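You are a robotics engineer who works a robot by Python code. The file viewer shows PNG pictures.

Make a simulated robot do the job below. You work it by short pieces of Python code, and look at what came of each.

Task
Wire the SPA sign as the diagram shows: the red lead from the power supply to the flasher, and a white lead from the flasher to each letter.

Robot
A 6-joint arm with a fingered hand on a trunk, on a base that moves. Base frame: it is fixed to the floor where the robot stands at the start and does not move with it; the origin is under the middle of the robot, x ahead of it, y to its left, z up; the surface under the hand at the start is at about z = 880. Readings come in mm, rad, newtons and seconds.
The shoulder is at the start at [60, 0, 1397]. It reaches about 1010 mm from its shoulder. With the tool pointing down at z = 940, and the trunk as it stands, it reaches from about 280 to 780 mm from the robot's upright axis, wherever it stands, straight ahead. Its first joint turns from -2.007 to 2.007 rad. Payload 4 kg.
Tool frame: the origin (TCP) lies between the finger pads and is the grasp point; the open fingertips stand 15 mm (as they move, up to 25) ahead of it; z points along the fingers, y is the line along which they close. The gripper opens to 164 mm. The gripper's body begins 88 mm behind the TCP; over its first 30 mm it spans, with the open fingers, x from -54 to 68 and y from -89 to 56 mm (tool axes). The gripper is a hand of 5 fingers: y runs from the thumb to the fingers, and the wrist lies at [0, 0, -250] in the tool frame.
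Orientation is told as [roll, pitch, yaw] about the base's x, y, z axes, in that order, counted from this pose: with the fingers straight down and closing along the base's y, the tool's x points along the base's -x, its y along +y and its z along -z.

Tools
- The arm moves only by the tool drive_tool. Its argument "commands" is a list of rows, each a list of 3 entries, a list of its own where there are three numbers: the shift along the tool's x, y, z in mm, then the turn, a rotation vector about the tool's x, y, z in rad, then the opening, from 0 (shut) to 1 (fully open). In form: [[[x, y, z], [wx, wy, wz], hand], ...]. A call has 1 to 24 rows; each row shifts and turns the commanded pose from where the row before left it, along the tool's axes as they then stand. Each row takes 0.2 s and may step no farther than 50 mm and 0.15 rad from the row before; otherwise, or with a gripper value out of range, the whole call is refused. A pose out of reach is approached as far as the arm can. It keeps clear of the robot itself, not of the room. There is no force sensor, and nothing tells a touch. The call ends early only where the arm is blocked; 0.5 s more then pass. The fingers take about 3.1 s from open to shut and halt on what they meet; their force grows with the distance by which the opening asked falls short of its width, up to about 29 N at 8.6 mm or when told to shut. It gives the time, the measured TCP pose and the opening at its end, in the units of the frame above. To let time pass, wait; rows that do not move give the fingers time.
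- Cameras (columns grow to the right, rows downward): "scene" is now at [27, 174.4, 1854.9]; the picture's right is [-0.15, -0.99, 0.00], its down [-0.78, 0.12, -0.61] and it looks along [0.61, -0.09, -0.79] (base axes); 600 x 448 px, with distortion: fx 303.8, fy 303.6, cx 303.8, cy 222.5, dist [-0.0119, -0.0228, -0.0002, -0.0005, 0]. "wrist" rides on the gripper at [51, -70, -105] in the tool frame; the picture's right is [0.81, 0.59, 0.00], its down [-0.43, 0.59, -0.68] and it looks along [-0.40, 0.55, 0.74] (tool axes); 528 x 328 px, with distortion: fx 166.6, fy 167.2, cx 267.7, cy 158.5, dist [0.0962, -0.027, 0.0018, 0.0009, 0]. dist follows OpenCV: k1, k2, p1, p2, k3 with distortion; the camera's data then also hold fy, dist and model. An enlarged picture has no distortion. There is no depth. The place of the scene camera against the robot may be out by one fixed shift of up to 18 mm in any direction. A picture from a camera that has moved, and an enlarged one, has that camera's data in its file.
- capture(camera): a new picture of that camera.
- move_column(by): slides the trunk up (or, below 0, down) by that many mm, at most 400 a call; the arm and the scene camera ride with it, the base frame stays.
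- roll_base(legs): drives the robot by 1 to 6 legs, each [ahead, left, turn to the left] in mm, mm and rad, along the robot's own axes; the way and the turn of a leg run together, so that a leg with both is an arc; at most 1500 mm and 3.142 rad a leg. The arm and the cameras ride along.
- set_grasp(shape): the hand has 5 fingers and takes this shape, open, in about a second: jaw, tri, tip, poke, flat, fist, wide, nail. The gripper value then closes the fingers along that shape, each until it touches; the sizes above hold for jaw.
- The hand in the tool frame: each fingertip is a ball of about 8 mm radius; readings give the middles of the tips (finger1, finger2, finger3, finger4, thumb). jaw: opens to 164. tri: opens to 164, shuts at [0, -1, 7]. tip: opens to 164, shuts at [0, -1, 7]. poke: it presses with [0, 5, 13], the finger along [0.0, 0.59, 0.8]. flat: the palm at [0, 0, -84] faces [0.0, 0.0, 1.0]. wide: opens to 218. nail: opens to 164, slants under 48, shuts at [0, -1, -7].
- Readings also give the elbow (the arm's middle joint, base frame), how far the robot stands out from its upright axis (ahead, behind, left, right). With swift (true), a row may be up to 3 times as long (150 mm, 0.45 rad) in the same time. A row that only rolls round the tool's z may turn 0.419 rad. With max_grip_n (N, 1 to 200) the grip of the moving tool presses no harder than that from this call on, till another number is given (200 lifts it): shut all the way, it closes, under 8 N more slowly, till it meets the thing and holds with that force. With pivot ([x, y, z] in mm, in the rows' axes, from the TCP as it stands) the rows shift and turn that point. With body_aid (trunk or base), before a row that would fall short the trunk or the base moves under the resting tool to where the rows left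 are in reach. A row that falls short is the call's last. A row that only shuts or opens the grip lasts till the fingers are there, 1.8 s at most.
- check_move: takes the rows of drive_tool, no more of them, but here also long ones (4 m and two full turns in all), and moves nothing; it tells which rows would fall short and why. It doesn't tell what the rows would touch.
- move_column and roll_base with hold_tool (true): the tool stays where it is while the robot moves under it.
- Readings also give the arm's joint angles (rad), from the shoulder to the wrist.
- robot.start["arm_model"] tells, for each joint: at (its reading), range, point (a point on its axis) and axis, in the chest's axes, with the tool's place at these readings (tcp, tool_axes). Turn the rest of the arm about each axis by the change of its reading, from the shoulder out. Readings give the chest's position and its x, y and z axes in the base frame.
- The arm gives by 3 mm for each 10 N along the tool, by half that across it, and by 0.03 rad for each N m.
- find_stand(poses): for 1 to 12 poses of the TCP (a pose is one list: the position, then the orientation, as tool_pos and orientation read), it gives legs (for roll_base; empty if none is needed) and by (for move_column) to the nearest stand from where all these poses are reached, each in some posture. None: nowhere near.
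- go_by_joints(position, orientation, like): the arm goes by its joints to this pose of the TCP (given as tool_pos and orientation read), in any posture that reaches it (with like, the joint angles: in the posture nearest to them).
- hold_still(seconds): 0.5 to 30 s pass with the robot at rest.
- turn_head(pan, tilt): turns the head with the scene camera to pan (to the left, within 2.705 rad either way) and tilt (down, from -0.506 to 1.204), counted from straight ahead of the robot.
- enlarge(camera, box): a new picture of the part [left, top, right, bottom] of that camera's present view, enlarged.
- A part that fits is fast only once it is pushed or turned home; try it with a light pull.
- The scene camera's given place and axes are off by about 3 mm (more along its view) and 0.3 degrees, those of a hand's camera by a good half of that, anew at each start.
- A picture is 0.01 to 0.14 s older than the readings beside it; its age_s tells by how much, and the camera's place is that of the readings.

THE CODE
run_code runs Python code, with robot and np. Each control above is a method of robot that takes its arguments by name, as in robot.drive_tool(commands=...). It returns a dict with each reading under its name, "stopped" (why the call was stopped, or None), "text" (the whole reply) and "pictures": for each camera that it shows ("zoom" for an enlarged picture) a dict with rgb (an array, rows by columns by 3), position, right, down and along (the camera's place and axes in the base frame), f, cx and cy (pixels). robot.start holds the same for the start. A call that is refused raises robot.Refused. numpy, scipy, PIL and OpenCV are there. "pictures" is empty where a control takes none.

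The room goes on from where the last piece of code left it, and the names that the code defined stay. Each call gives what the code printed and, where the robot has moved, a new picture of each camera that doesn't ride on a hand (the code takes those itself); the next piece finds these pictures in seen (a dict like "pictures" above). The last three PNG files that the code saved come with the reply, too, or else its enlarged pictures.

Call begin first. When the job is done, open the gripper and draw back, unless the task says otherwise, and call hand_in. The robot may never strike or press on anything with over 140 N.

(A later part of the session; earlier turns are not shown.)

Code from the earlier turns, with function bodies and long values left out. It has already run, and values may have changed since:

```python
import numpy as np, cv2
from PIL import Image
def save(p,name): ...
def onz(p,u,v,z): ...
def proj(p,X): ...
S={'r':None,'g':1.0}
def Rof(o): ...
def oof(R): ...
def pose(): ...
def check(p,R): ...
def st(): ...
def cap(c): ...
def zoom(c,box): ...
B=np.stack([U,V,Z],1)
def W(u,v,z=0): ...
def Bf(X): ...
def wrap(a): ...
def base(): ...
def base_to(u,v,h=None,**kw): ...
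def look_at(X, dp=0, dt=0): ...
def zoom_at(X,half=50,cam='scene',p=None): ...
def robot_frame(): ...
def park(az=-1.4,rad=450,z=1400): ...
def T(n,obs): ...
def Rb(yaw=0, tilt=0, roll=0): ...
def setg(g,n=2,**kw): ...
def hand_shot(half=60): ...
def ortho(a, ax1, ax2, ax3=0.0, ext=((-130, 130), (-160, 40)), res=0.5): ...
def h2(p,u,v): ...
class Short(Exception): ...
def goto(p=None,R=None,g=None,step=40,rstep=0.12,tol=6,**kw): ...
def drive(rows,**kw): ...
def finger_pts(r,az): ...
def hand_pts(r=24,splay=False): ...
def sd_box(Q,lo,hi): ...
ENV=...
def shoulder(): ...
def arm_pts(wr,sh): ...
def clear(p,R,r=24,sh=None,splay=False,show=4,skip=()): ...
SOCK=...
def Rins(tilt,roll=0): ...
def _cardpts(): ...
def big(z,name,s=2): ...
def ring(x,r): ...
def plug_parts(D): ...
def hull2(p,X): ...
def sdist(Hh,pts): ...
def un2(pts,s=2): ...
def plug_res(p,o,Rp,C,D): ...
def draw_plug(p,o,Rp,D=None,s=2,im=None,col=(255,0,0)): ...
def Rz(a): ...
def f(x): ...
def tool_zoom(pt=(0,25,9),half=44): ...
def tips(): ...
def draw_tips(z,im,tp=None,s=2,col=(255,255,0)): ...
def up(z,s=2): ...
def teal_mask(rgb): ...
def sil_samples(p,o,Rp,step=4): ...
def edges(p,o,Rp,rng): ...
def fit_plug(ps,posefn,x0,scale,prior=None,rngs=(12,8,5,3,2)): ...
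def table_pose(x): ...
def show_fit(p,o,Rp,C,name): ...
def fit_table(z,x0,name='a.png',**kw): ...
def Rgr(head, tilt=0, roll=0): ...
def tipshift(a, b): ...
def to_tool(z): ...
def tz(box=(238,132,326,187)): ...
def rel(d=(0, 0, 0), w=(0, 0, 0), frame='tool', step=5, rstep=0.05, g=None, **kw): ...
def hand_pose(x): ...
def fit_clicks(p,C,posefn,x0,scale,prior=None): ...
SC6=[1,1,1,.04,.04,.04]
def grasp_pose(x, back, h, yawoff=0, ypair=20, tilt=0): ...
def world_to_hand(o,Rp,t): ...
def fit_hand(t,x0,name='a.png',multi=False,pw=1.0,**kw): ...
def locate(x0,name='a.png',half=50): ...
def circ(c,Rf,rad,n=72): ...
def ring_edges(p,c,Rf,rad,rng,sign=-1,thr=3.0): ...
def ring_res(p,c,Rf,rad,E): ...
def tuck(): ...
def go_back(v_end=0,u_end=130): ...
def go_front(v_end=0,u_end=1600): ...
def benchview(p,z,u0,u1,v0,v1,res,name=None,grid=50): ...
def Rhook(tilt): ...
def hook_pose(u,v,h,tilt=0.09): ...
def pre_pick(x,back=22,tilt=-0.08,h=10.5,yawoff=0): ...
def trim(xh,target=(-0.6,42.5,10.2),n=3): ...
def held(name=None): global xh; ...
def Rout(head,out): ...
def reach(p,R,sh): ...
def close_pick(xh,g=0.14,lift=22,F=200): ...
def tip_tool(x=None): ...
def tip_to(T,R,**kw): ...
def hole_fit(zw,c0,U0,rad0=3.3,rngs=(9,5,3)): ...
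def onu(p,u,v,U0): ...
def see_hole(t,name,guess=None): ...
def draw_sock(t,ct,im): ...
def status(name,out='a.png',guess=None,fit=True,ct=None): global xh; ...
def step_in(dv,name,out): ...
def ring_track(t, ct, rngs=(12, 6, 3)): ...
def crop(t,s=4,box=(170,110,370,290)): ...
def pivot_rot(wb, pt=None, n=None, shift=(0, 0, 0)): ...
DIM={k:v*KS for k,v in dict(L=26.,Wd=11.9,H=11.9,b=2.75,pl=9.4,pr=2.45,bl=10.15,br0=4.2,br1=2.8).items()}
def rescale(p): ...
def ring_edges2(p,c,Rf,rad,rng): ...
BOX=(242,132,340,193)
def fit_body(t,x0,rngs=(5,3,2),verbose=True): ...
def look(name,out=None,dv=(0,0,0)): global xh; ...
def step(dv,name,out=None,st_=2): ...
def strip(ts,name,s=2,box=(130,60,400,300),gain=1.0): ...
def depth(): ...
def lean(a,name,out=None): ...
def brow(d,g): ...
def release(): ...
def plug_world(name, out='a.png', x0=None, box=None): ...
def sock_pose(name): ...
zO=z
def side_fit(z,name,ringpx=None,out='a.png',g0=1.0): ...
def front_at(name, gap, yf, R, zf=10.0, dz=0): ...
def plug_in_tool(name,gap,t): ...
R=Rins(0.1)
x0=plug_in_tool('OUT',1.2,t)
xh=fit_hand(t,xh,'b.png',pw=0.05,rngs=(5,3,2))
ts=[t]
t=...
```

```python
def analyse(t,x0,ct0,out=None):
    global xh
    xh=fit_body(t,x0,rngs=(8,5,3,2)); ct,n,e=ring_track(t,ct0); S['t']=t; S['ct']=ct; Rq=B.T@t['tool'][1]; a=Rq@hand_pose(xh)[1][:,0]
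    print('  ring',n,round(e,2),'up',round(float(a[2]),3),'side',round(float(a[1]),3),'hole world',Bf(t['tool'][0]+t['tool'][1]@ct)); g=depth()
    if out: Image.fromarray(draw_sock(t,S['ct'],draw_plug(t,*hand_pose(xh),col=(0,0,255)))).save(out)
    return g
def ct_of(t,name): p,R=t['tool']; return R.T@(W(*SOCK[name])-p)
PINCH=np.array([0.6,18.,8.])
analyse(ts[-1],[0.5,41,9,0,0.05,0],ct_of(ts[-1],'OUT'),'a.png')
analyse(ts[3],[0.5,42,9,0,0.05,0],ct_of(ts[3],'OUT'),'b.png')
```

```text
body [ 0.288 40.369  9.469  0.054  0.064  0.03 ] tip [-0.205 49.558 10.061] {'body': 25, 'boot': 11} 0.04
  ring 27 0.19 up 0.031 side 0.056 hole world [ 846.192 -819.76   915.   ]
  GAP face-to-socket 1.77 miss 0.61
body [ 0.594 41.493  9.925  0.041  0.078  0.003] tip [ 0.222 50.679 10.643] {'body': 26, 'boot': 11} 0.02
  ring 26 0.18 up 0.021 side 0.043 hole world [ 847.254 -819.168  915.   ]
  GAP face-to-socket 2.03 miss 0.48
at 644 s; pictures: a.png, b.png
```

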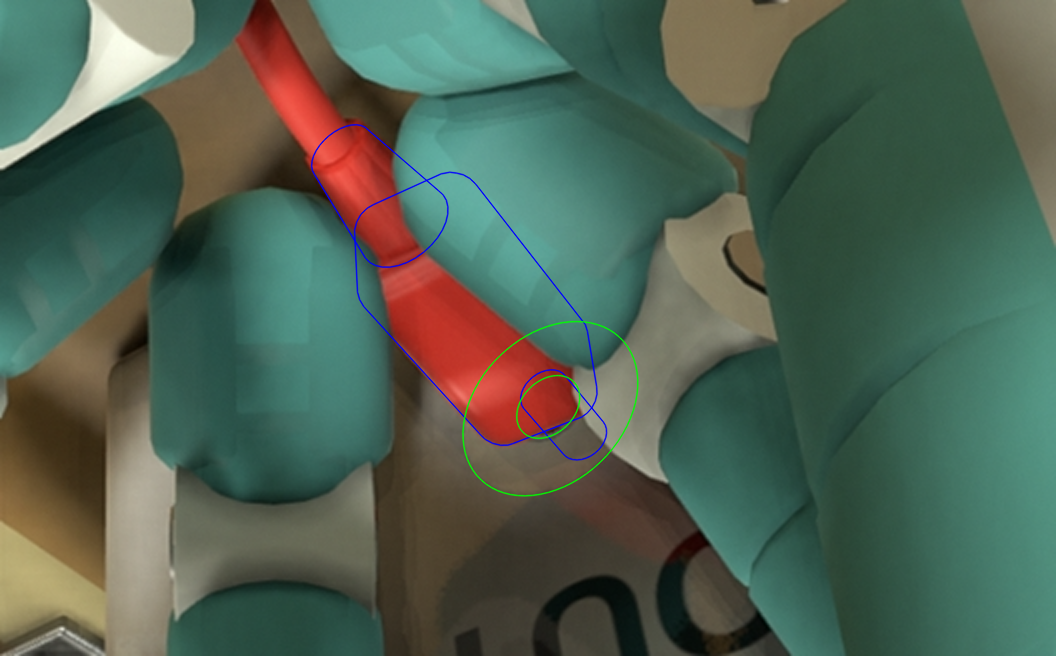

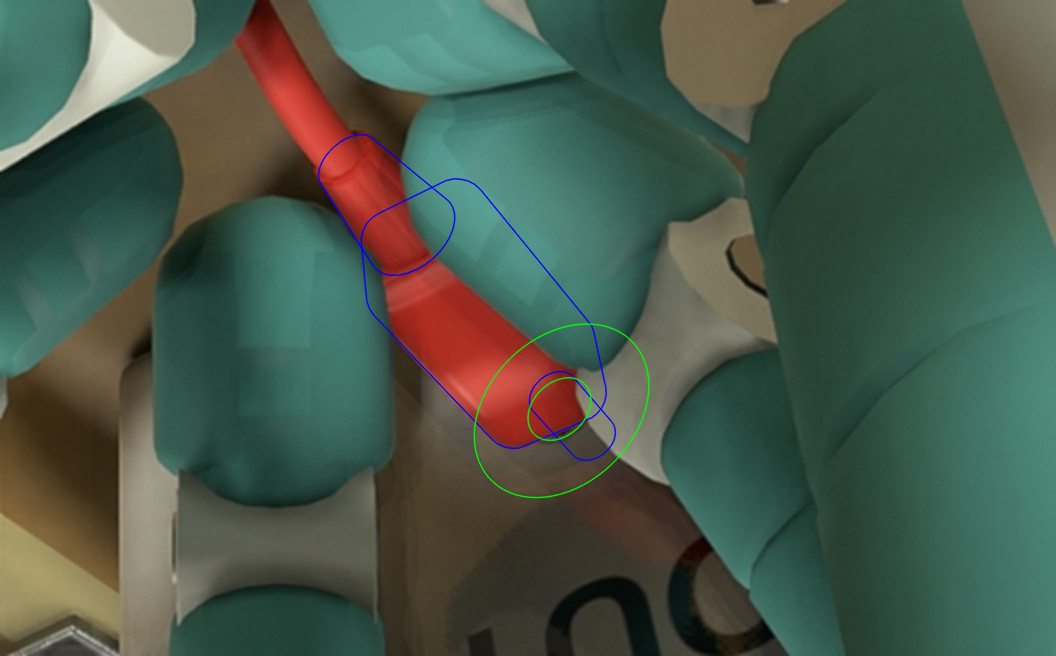

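```python
ts=[]; xh=np.array([0.3,40.4,9.5,0.05,0.06,0])
for dv in ([0,2.0,1.0],[-2,0,0],[-2,0,0]):
    rel(dv,frame='bench',step=2); t=tz(BOX); ts.append(t); tips(); analyse(t,xh,ct_of(t,'OUT'),'a.png')
strip(ts,'b.png',box=(130,60,400,300),gain=1.6)
```

```text
w 16.5 tips [[16.0, -4.6, 6.3], [11.2, 12.1, 6.5], [-10.3, 13.4, 7.3], [-15.6, -5.1, 6.8], [0.1, -16.0, 7.3]] tcp [ 893.5 -819.9  922.9]
body [ 1.711 40.489  9.793  0.01   0.077  0.022] tip [ 1.616 49.682 10.507] {'body': 24, 'boot': 10} 0.02
  ring 23 0.28 up 0.016 side 0.01 hole world [ 846.239 -820.341  915.   ]
  GAP face-to-socket 0.97 miss 0.39
w 18.3 tips [[16.0, -4.6, 6.3], [11.5, 12.1, 6.4], [-10.2, 12.5, 5.7], [-15.6, -5.1, 6.8], [0.1, -17.0, 6.8]] tcp [ 892.8 -819.4  923.2]
body [ 1.365 40.46  10.12   0.006  0.09   0.012] tip [ 1.309 49.644 10.948] {'body': 24, 'boot': 12} 0.03
  ring 22 0.17 up 0.004 side 0.006 hole world [ 846.486 -818.943  915.   ]
  GAP face-to-socket 0.55 miss 0.28
w 19.1 tips [[16.0, -4.6, 6.3], [9.9, 11.9, 6.4], [-10.2, 12.5, 5.7], [-15.6, -5.1, 6.8], [-0.4, -16.8, 6.3]] tcp [ 890.9 -818.8  923.9]
body [ 1.561 39.921 10.299 -0.001  0.095  0.049] tip [ 1.567 49.101 11.17 ] {'body': 26, 'boot': 12} 0.05
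  ring 21 0.09 up -0.004 side -0.0 hole world [ 846.746 -819.151  915.   ]
  GAP face-to-socket 0.39 miss 0.28
at 646 s; pictures: scene, a.png, b.png
```

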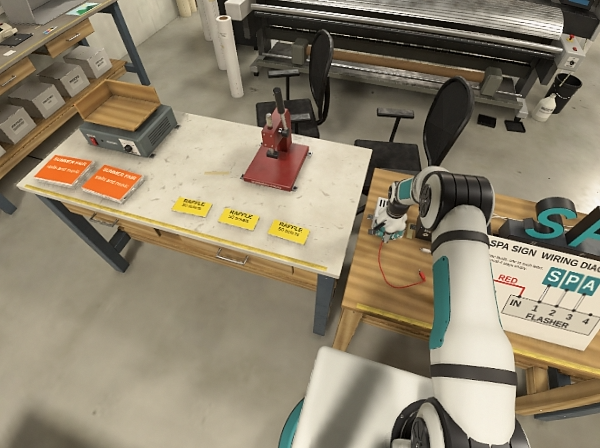

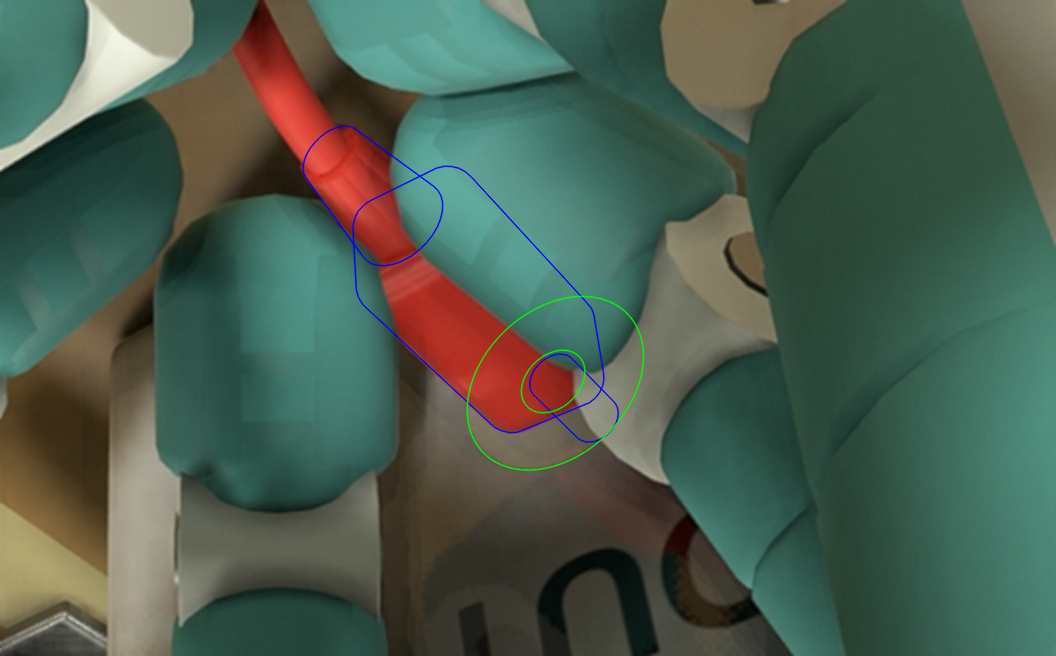

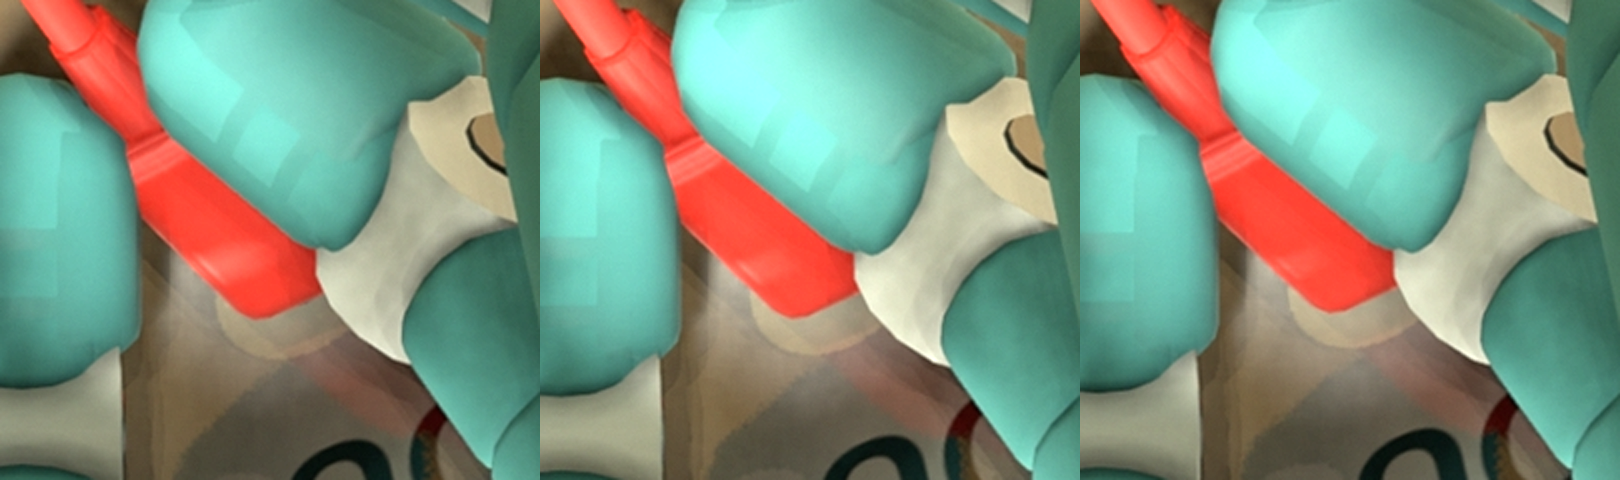

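```python
ts=[]
for dv in ([-2,0,0],[4,0,0],[3,0,0],[3,0,0],[3,0,0]):
    rel(dv,frame='bench',step=2); t=tz(BOX); ts.append(t); tips(); analyse(t,xh+[0,0.4*dv[0],0,0,0,0],ct_of(t,'OUT'),'a.png')
strip(ts,'b.png',box=(130,60,400,300),gain=1.6)
```

```text
w 18.2 tips [[16.0, -4.6, 6.3], [9.9, 11.9, 6.4], [-9.4, 11.7, 6.9], [-15.6, -5.1, 6.8], [-0.4, -16.8, 6.3]] tcp [ 890.4 -818.9  924.2]
body [ 1.678 38.935 10.189  0.003  0.102  0.037] tip [ 1.647 48.108 11.131] {'body': 25, 'boot': 10} 0.04
  ring 21 0.18 up -0.012 side 0.003 hole world [ 846.869 -819.35   915.   ]
  GAP face-to-socket 0.51 miss 0.28
w 18.4 tips [[16.0, -4.6, 6.3], [11.0, 14.2, 7.0], [-10.9, 15.3, 7.0], [-15.6, -5.1, 6.8], [0.2, -16.1, 6.0]] tcp [ 892.9 -819.4  924. ]
body [ 1.584 41.348 10.414  0.002  0.101  0.039] tip [ 1.57  50.522 11.342] {'body': 25, 'boot': 12} 0.02
  ring 3 9 up -0.009 side 0.003 hole world [ 847.6 -819.7  915. ]
  GAP face-to-socket -0.61 miss 0.64
w 17.5 tips [[16.0, -4.6, 6.3], [10.6, 14.9, 7.8], [-9.6, 15.9, 8.1], [-15.6, -5.1, 6.8], [0.4, -16.5, 7.7]] tcp [ 894.5 -820.   923.5]
body [ 1.579 42.562 10.757  0.008  0.108  0.033] tip [ 1.504 51.729 11.748] {'body': 25, 'boot': 10} 0.03
  ring 22 0.15 up -0.014 side 0.006 hole world [ 848.736 -821.354  915.   ]
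  GAP face-to-socket 0.55 miss 0.18
w 17.2 tips [[16.0, -4.6, 6.3], [9.6, 16.3, 6.6], [-10.1, 15.8, 7.2], [-15.6, -5.1, 6.8], [0.5, -18.2, 6.7]] tcp [ 894.7 -820.8  923. ]
body [ 1.445 43.092 10.714  0.007  0.105  0.011] tip [ 1.386 52.263 11.678] {'body': 23, 'boot': 8} 0.04
  ring 21 0.16 up -0.007 side 0.005 hole world [ 848.513 -819.916  915.   ]
  GAP face-to-socket 0.69 miss 0.18
w 19.4 tips [[16.0, -4.6, 6.3], [10.5, 16.6, 6.7], [-10.1, 15.8, 7.2], [-15.6, -5.1, 6.8], [-0.5, -16.9, 5.9]] tcp [ 895.4 -819.3  924.9]
body [ 1.604 44.396 10.946  0.003  0.109  0.022] tip [ 1.573 53.563 11.947] {'body': 24, 'boot': 5} 0.04
  ring 21 0.26 up -0.01 side 0.004 hole world [ 847.351 -819.408  915.   ]
  GAP face-to-socket 0.59 miss 0.23
at 651 s; pictures: scene, a.png, b.png
```

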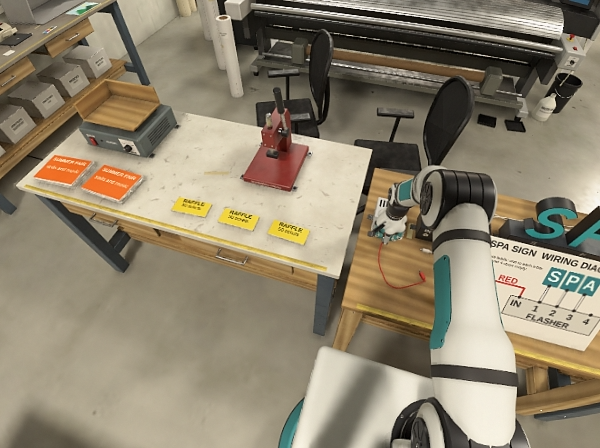

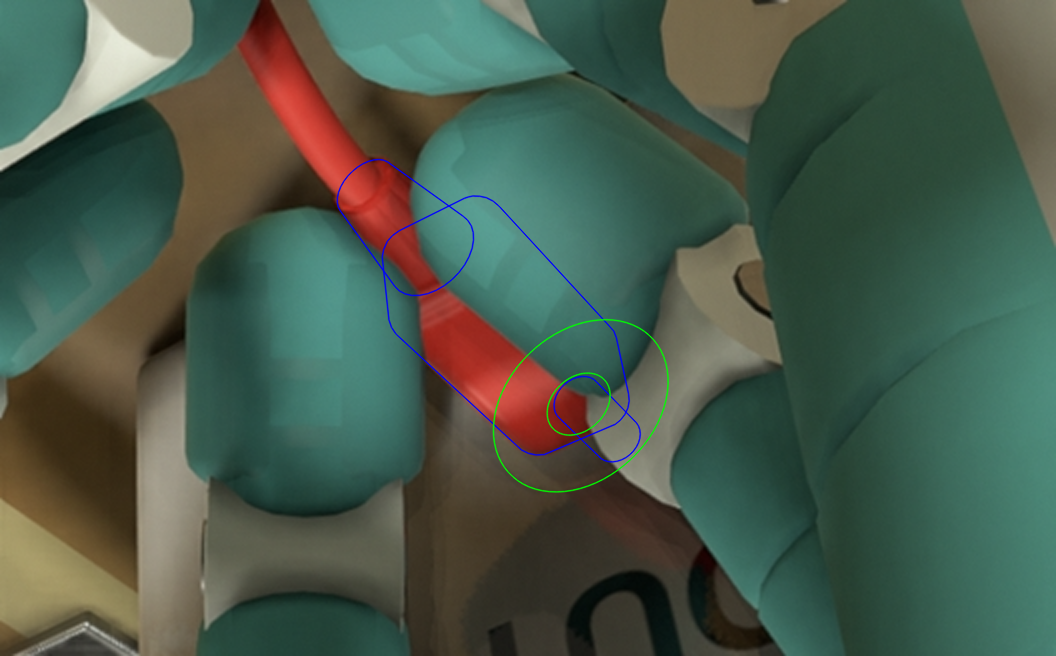

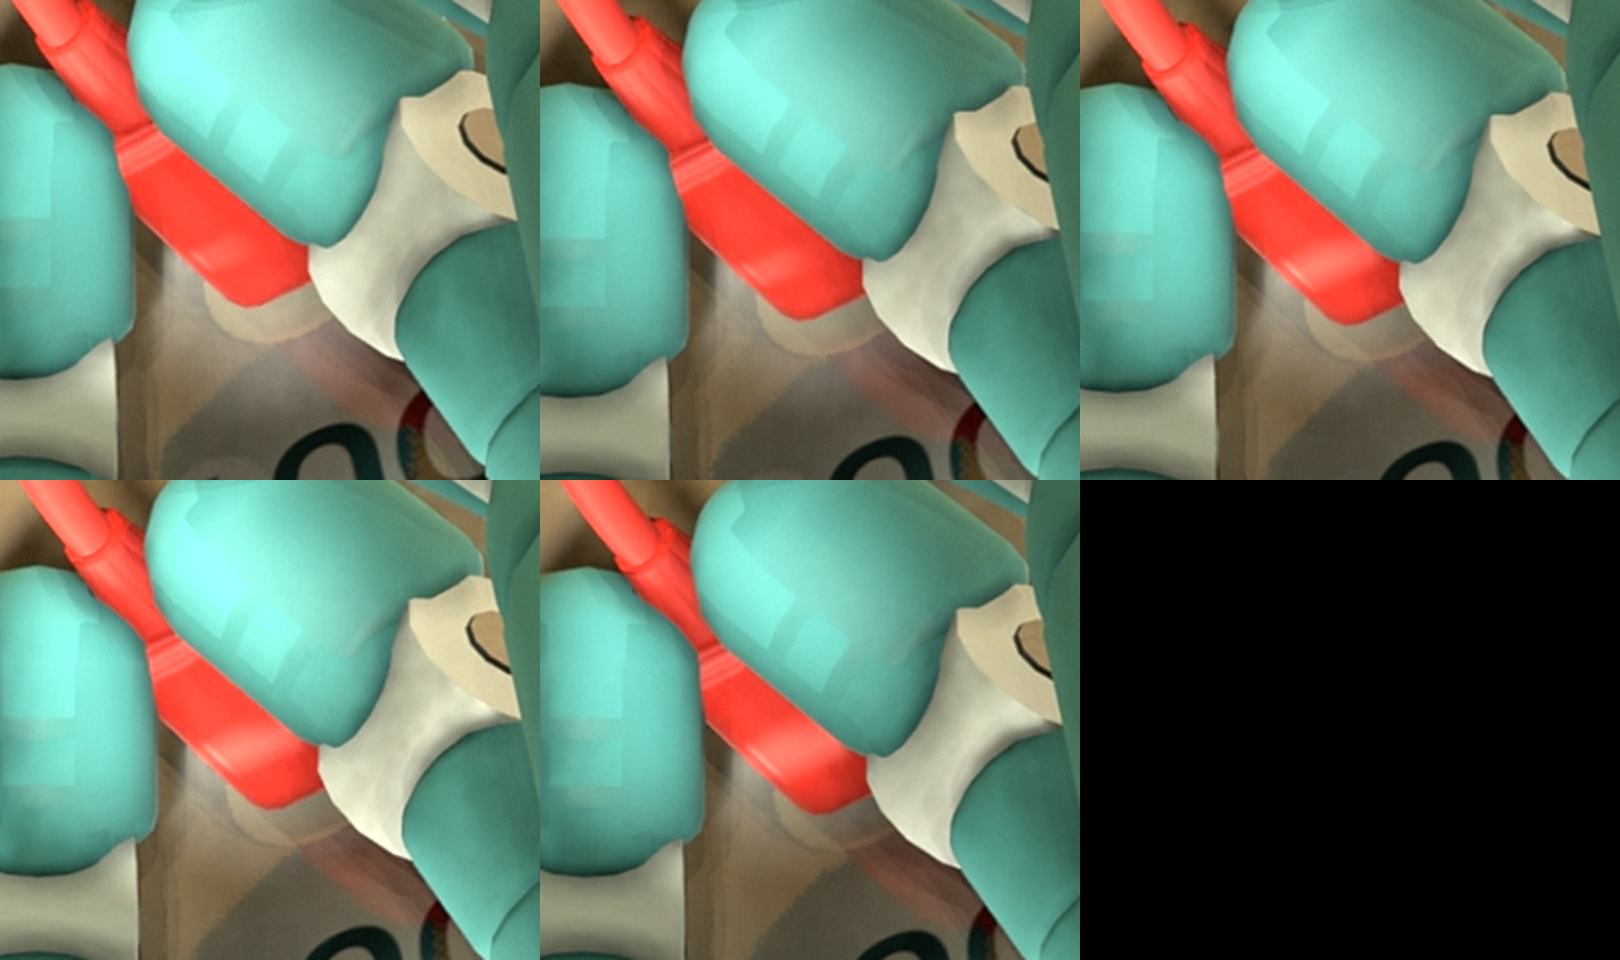

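```python
rel([4,0,0],frame='bench',step=2); t=tz(BOX); tips(); analyse(t,xh+[0,2,0,0,0,0],ct_of(t,'OUT'),None)
setg(0.25,1); rel([6,0,20],frame='bench',step=5); tips()
def side_look(name,out='a.png',du=20,dv=-20,z=990):
    c=np.array(SOCK[name],float); setg(0.6); goto(W(c[0]+du,c[1]+dv,z),Rgr(np.radians(126)),step=15,rstep=0.1)
    w=cap('wrist'); zz=zoom_at(W(c[0]+15,c[1],c[2]),44,'wrist',w); big(zz,out); return zz
rel([0,0,50],frame='bench',step=15)
zO=side_look('OUT',du=10); side_fit(zO,'OUT',out=None); Image.fromarray(crop(zO,6,(270,110,390,230))).save('b.png')
```

```text
w 17.1 tips [[16.0, -4.6, 6.3], [9.4, 17.0, 6.6], [-8.8, 16.4, 6.7], [-15.6, -5.1, 6.8], [-0.1, -17.3, 7.3]] tcp [ 899.  -818.8  924.5]
body [ 2.416 45.403 11.197 -0.028  0.111 -0.007] tip [ 2.669 54.564 12.222] {'body': 25, 'boot': 2} 0.06
  ring 3 9 up -0.009 side -0.028 hole world [ 847.6 -819.7  915. ]
  GAP face-to-socket 0.17 miss 0.3
w 41.5 tips [[26.3, -9.7, 6.2], [17.1, 23.1, 7.0], [-16.7, 23.0, 6.0], [-27.4, -9.8, 6.3], [-0.4, -29.5, 5.5]] tcp [ 905.1 -818.4  943.8]
side fit [ 0.942 -0.063  0.007  0.067  0.17   0.043] (102, 0.021964739075310154) front face [ 848.54  -819.523  915.102]
at 660 s; pictures: scene, a.png, b.png
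```

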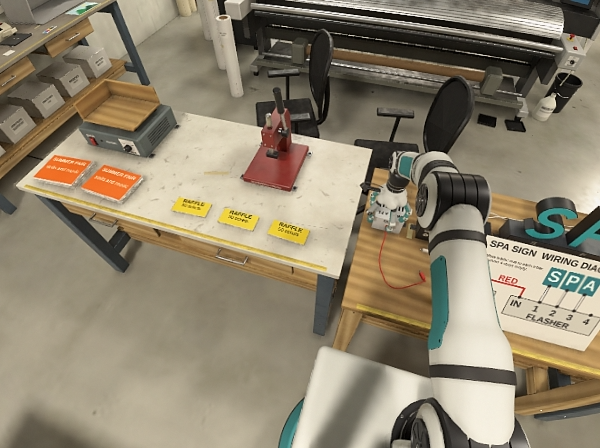

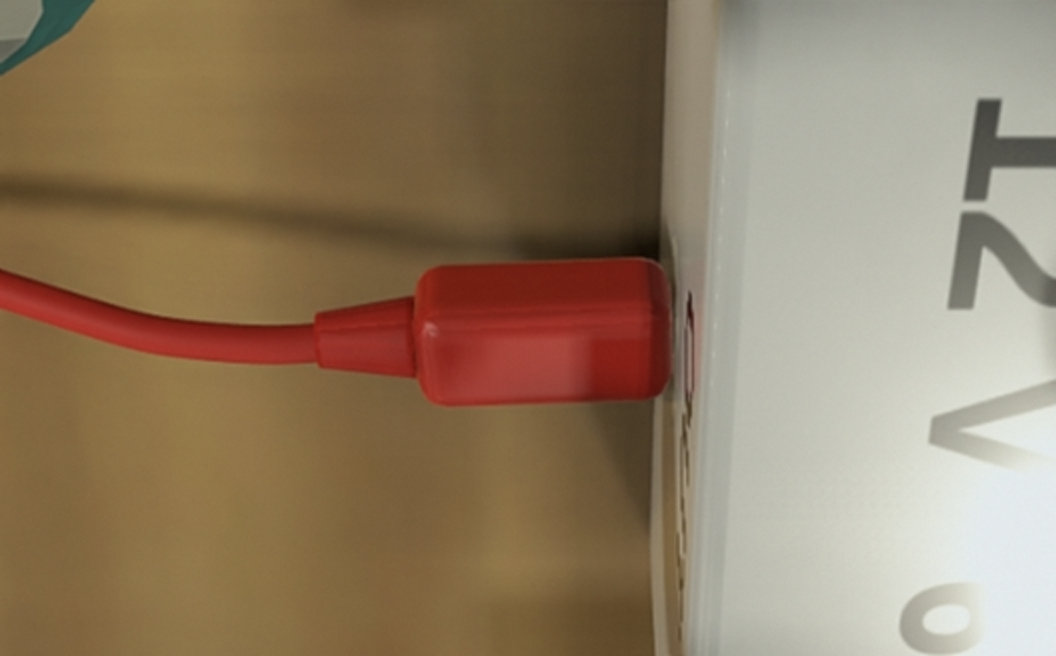

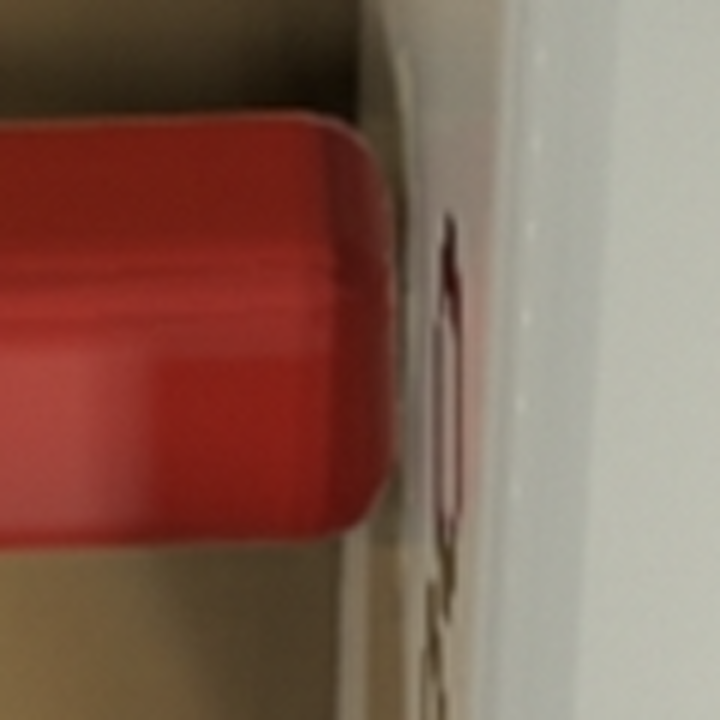

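```python
def trim(xh,target=(0.4,38.4,8.6),n=4):
    for i in range(n):
        d=xh[:3]-np.array(target)
        if np.abs(d).max()<0.7: break
        rel(np.clip(d,-4,4),step=3); t=tz(); xh=fit_hand(t,xh-np.r_[np.clip(d,-4,4),0,0,0],None,pw=0.05)
    tips(); return xh
PINCH=np.array([0.6,18.,10.5])
goto(W(960,-780,1010),Rgr(np.pi,-0.1),step=20); setg(0.4)
goto(W(1025,-690,950),Rgr(np.pi,-0.1),step=20)
save(cap('wrist'),'b.png')
s=cap('scene'); xr=locate([985,-690,np.pi],'a.png',half=70)
```

```text
plug [ 988.888 -680.72     3.396] 0.47 (51, 0.40747345493541637)
at 665 s; pictures: scene, b.png, a.png
```

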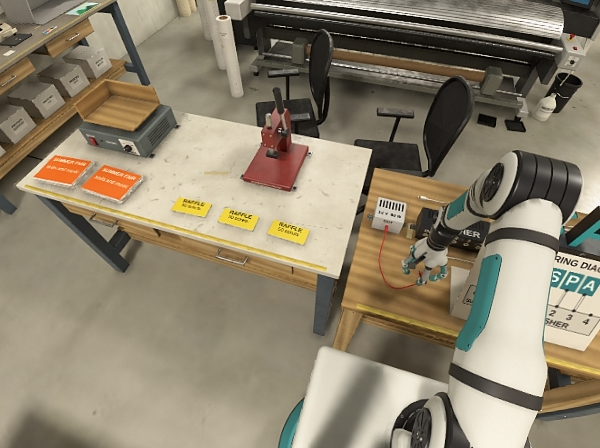

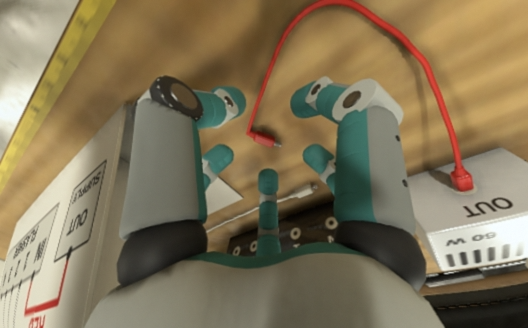

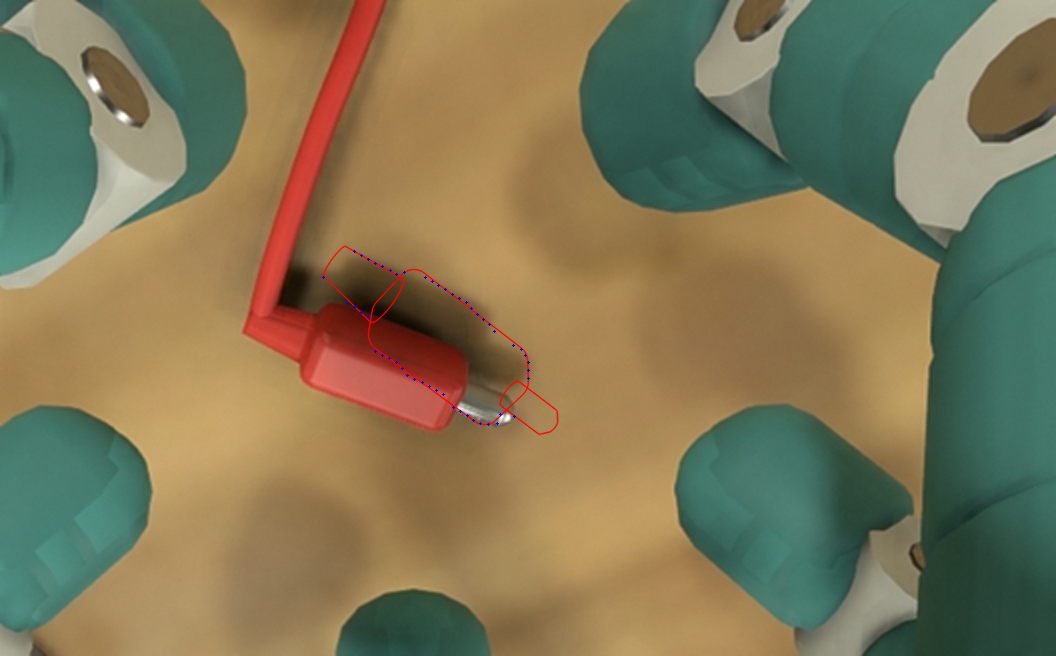

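```python
def locate_click(z,tip,rear,name='a.png'):
    a=Bf(onz(*h2(z,*tip),886)); b=Bf(onz(*h2(z,*rear),886)); h=np.arctan2(a[1]-b[1],a[0]-b[0]); d=np.array([np.cos(h),np.sin(h)])
    c=(a[:2]-d*DIM['pl']+b[:2]+d*(DIM['L']+DIM['bl']))/2
    return fit_table(z,[c[0],c[1],h],name,rngs=(8,5,3,2))
z=S['lastz']; xr=locate_click(z,(510,415),(250,320))
p,R=grasp_pose(xr,19,11,tilt=-0.1)
for uv in [(265,305),(300,190),(335,90),(370,5)]: print(R.T@(onz(*h2(z,*uv),883)-p))
print(clear(Bf(p),R,31,shoulder(),skip=('table',)))
```

```text
plug [ 993.364 -673.682   -2.579] (79, 0.22413470764461282)
[ 1.268  6.329 16.412]
[21.591  5.278 16.517]
[37.613  5.053 16.54 ]
[50.292  5.528 16.492]
[('foot', 'f4', 40.7), ('card', 'palm', 43.4), ('flasher', 'f3', 106.9), ('supply', 'f3', 149.5)]
at 665 s; pictures: a.png
```

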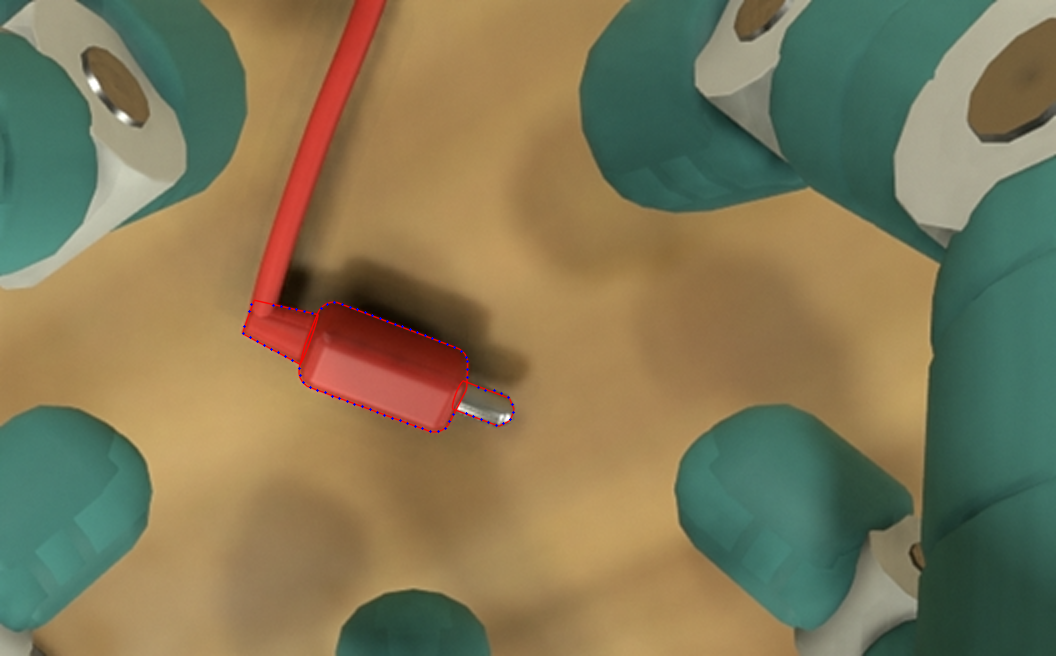

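```python
xr,xh=pre_pick(xr,back=20.5,tilt=0.0,h=11)
xh=trim(xh,(0.4,40.3,11.0))
xh=close_pick(xh,g=0.12,F=8)
```

```text
clear [('card', 'palm', 34.2), ('flasher', 'f3', 111.8), ('supply', 'f3', 155.3), ('sign', 'f4', 297.5)]
plug [ 992.981 -672.682   -2.578] 0.88 (96, 0.20015775545667475)
in hand [ 0.976 39.357 26.315  0.002 -0.002  0.021] tip [ 0.959 48.579 26.301] 95 (95, 0.05635872095813595)
rel [ 1.068 39.1   26.009  0.003 -0.001  0.   ] (96, 0.04409125164380999)
w 44.7 tips [[28.0, -9.0, 5.6], [18.6, 23.9, 6.0], [-17.0, 24.5, 6.9], [-28.4, -8.8, 6.4], [0.2, -29.5, 5.8]] tcp [1030.4 -653.5  899.6]
in hand [-0.575 40.371 12.917 -0.006 -0.011  0.026] tip [-0.517 49.592 12.82 ] 108 (116, 0.19926203389518243)
in hand [ 1.074 40.349 10.452  0.     0.002  0.034] tip [ 1.072 49.57  10.47 ] 110 (111, 0.23962146752115032)
w 44.7 tips [[28.0, -9.0, 5.6], [18.6, 23.9, 6.0], [-17.0, 24.5, 6.9], [-28.4, -8.8, 6.4], [0.2, -29.5, 5.8]] tcp [1029.5 -650.8  898.4]
w 22.7 tips [[12.1, -4.7, 3.1], [11.5, 10.0, 4.1], [-11.8, 10.6, 4.1], [-8.8, -2.7, 2.5], [-0.8, -13.4, 2.4]] tcp [1029.3 -650.7  898.7]
in hand [-5.603 44.927 25.451 -0.299 -0.158  0.321] tip [-2.923 53.63  23.997] 34 (38, 0.31516809393667733)
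w 22.6 tips [[12.1, -4.7, 3.1], [11.5, 10.0, 4.1], [-11.8, 10.6, 4.1], [-8.8, -2.7, 2.5], [-0.8, -13.4, 2.4]] tcp [1028.7 -649.8  920.4]
in hand [-5.073 43.751 24.261 -0.295 -0.168  0.327] tip [-2.426 52.448 22.715] 34 (39, 0.32302400969152356)
at 674 s; pictures: scene, a.png, b.png, c.png
```

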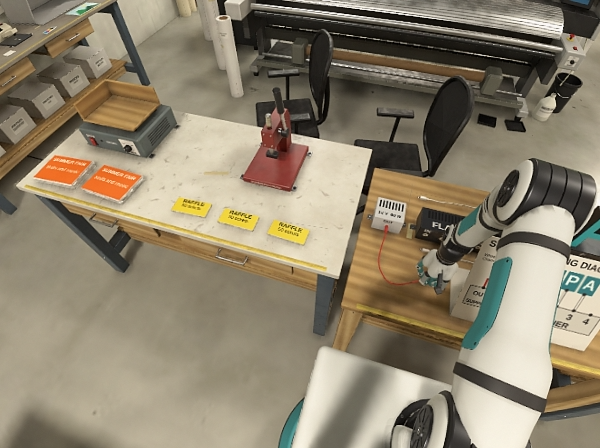

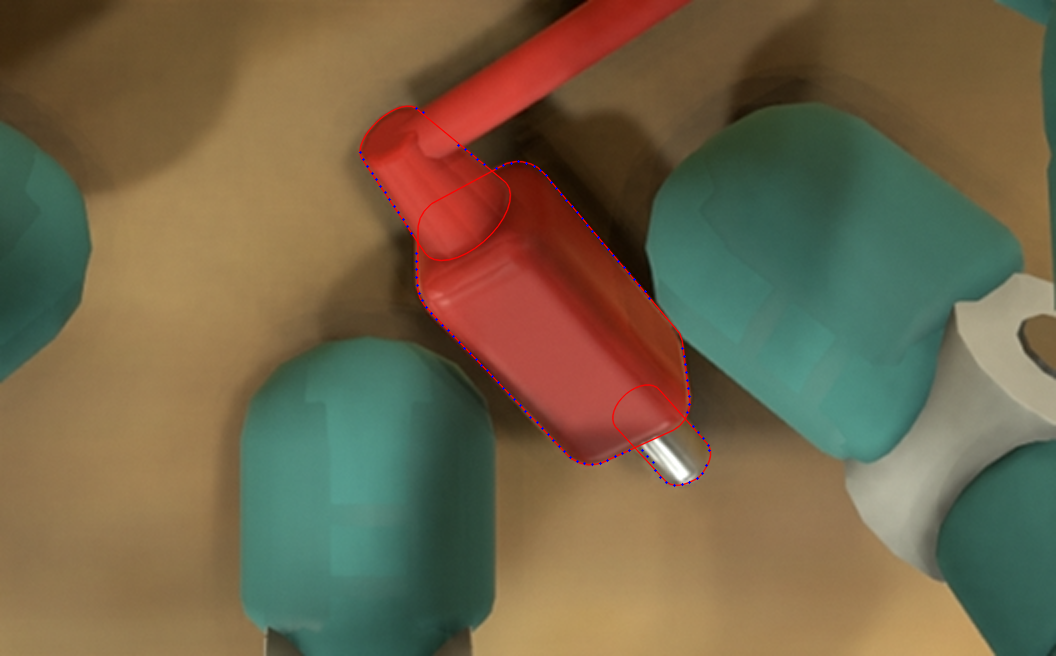

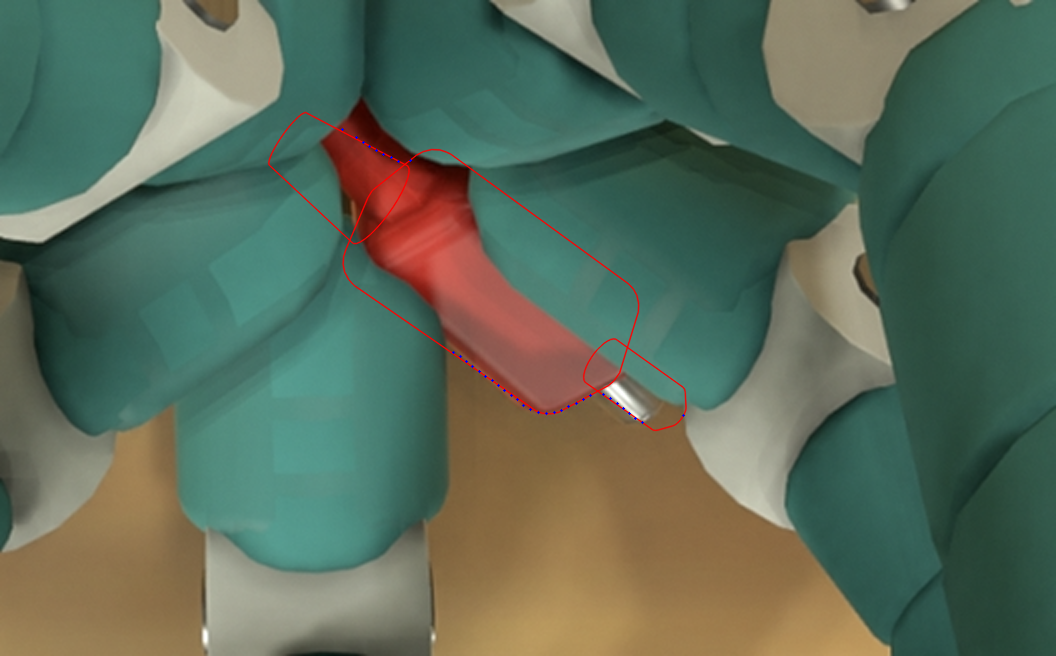

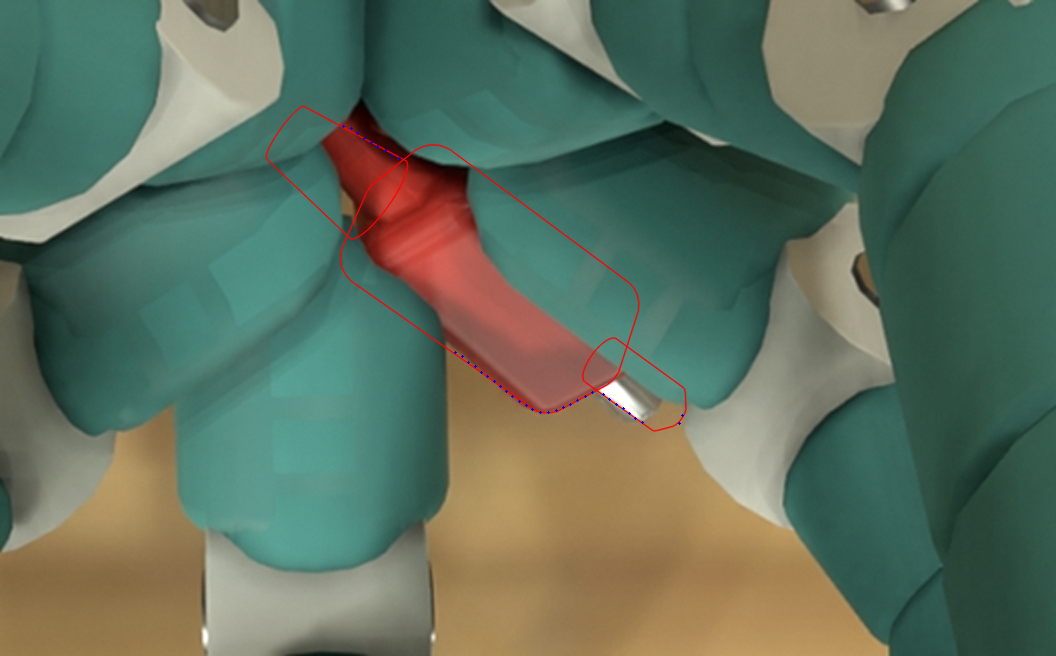

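```python
t=S['ref']
x=fit_clicks(t,dict(body=[(447,343),(490,381),(535,411),(550,412),(598,388),(466,169)],pin=[(600,394),(625,418),(640,422),(657,411)],boot=[(325,145),(345,183),(362,102),(415,160)]),hand_pose,[0.5,33,9,0,0.1,0],SC6,prior=lambda y:[y[5]/0.1,(y[0]-0.6)/2])
PINCH=np.array([0.6,14.,7.5])
xh=fit_hand(t,x,'a.png',pw=0.3,rngs=(4,3,2))
goto(W(985,-670,945),Rins(0.1),step=10,rstep=0.06); tips()
t=tz(); xh=fit_hand(t,xh,'b.png',pw=0.3,rngs=(6,4,2))
save(cap('wrist'),'c.png')
```

```text
clickfit [-8.648 49.217 30.931 -0.083  0.03   0.191] 6.827794040748166
in hand [-3.764 39.02  20.11  -0.035  0.103  0.115] tip [-3.445 48.188 21.056] 38 (38, 0.1514329529108605)
w 22.6 tips [[11.3, -5.6, 3.2], [11.5, 10.0, 4.1], [-11.8, 10.6, 4.1], [-8.8, -2.7, 2.5], [-0.8, -13.4, 2.4]] tcp [ 985.6 -669.9  944.5]
in hand [-0.519 32.219 13.085 -0.016  0.11  -0.026] tip [-0.368 41.384 14.096] 35 (35, 0.16072592797539634)
at 677 s; pictures: scene, a.png, b.png, c.png
```

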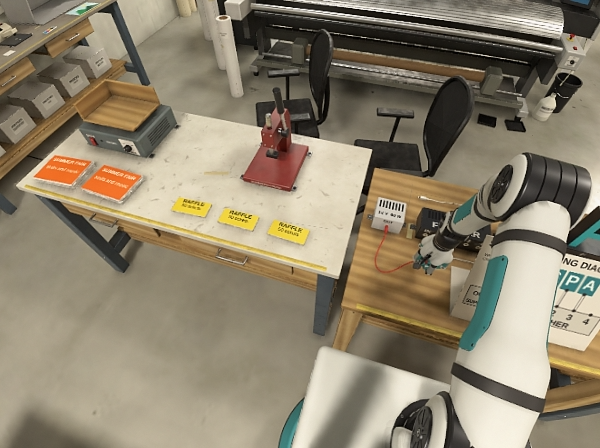

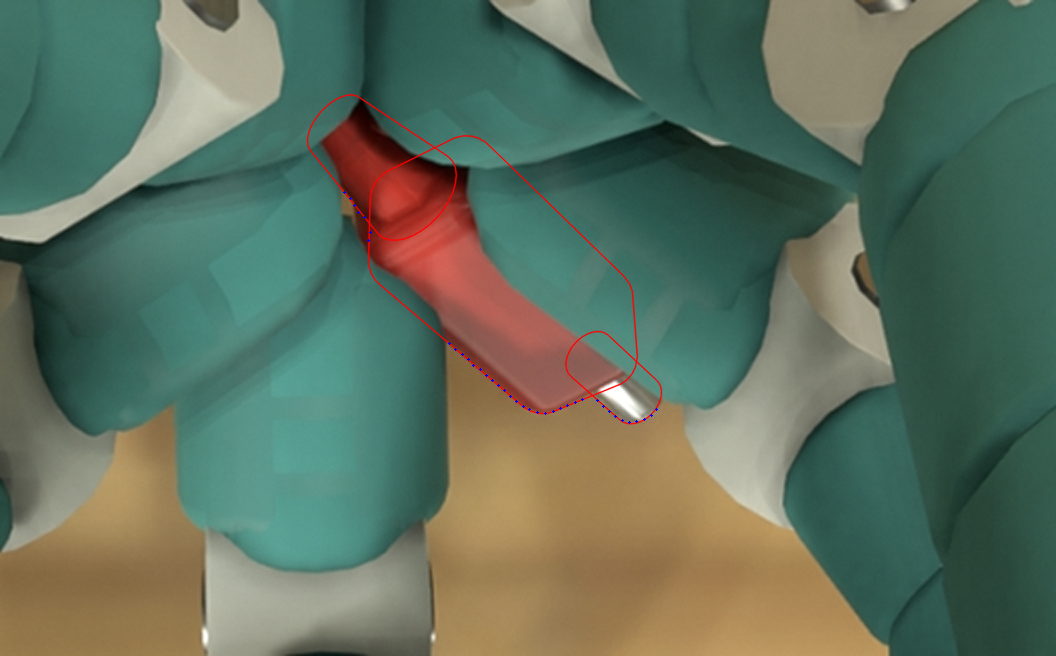

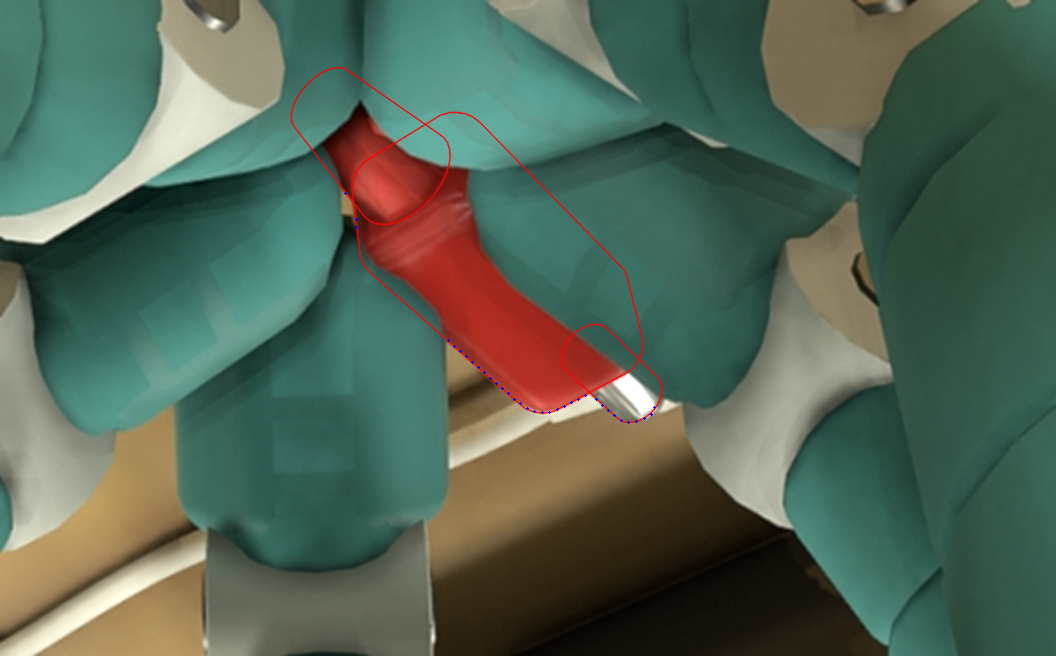

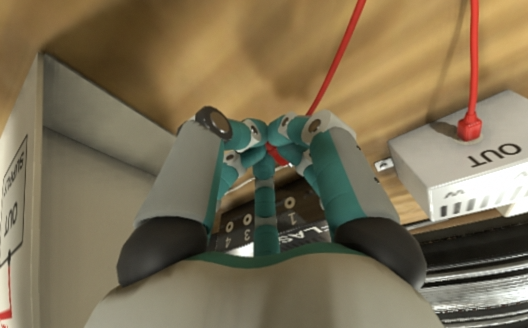

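```python
print(SOCK,DIM,PINCH,xh)
st()
```

```text
{'OUT': (847.6, -819.7, 915), 'IN': (848, -672, 910), 'c1': (848, -612, 910), 'c2': (848, -567, 910), 'c3': (848, -522, 910), 'c4': (848, -477, 910), 'S': (789, -298, 910), 'P': (789, -128, 910), 'A': (784.5, 40.5, 914)} {'L': 25.506, 'Wd': 11.6739, 'H': 11.6739, 'b': 2.69775, 'pl': 9.221400000000001, 'pr': 2.4034500000000003, 'bl': 9.95715, 'br0': 4.1202000000000005, 'br1': 2.7468} [ 0.6 14.   7.5] [-0.519 32.219 13.085 -0.016  0.11  -0.026]
{'clock': 676.7, 'tool_pos': [1138.9, -351.0, 944.5], 'orientation': [0.093, 0.002, 1.864], 'gripper_width': 22.6, 'joint angles': [0.099, 1.038, 0.0, 1.663, 0.037, 0.344, -0.129], 'robot x, y, heading': [1741.5, -220.2, -2.846], 'trunk travel left (down, up)': [-926.0, 64.0], 'stands out': [664.0, 336.0, 308.0, 321.0]}
at 677 s; pictures: none, as the robot has not moved
```

```python
print(ENV)
w=cap('wrist'); big(w,'a.png',2)
t=tz(BOX); save(t,'b.png')
s=cap('scene'); big(s,'c.png',2)
```

```text
{'table': ((500, -910, 700), (1185, 210, 880)), 'supply': ((750, -868, 880), (848, -760, 945)), 'flasher': ((750, -701, 880), (848, -447, 945)), 'sign': ((709, -390, 880), (785, 127, 952)), 'letters': ((720, -365, 950), (778, 115, 1118)), 'foot': ((930, -566, 880), (1124, -142, 884))}
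at 677 s; pictures: a.png, b.png, c.png
```

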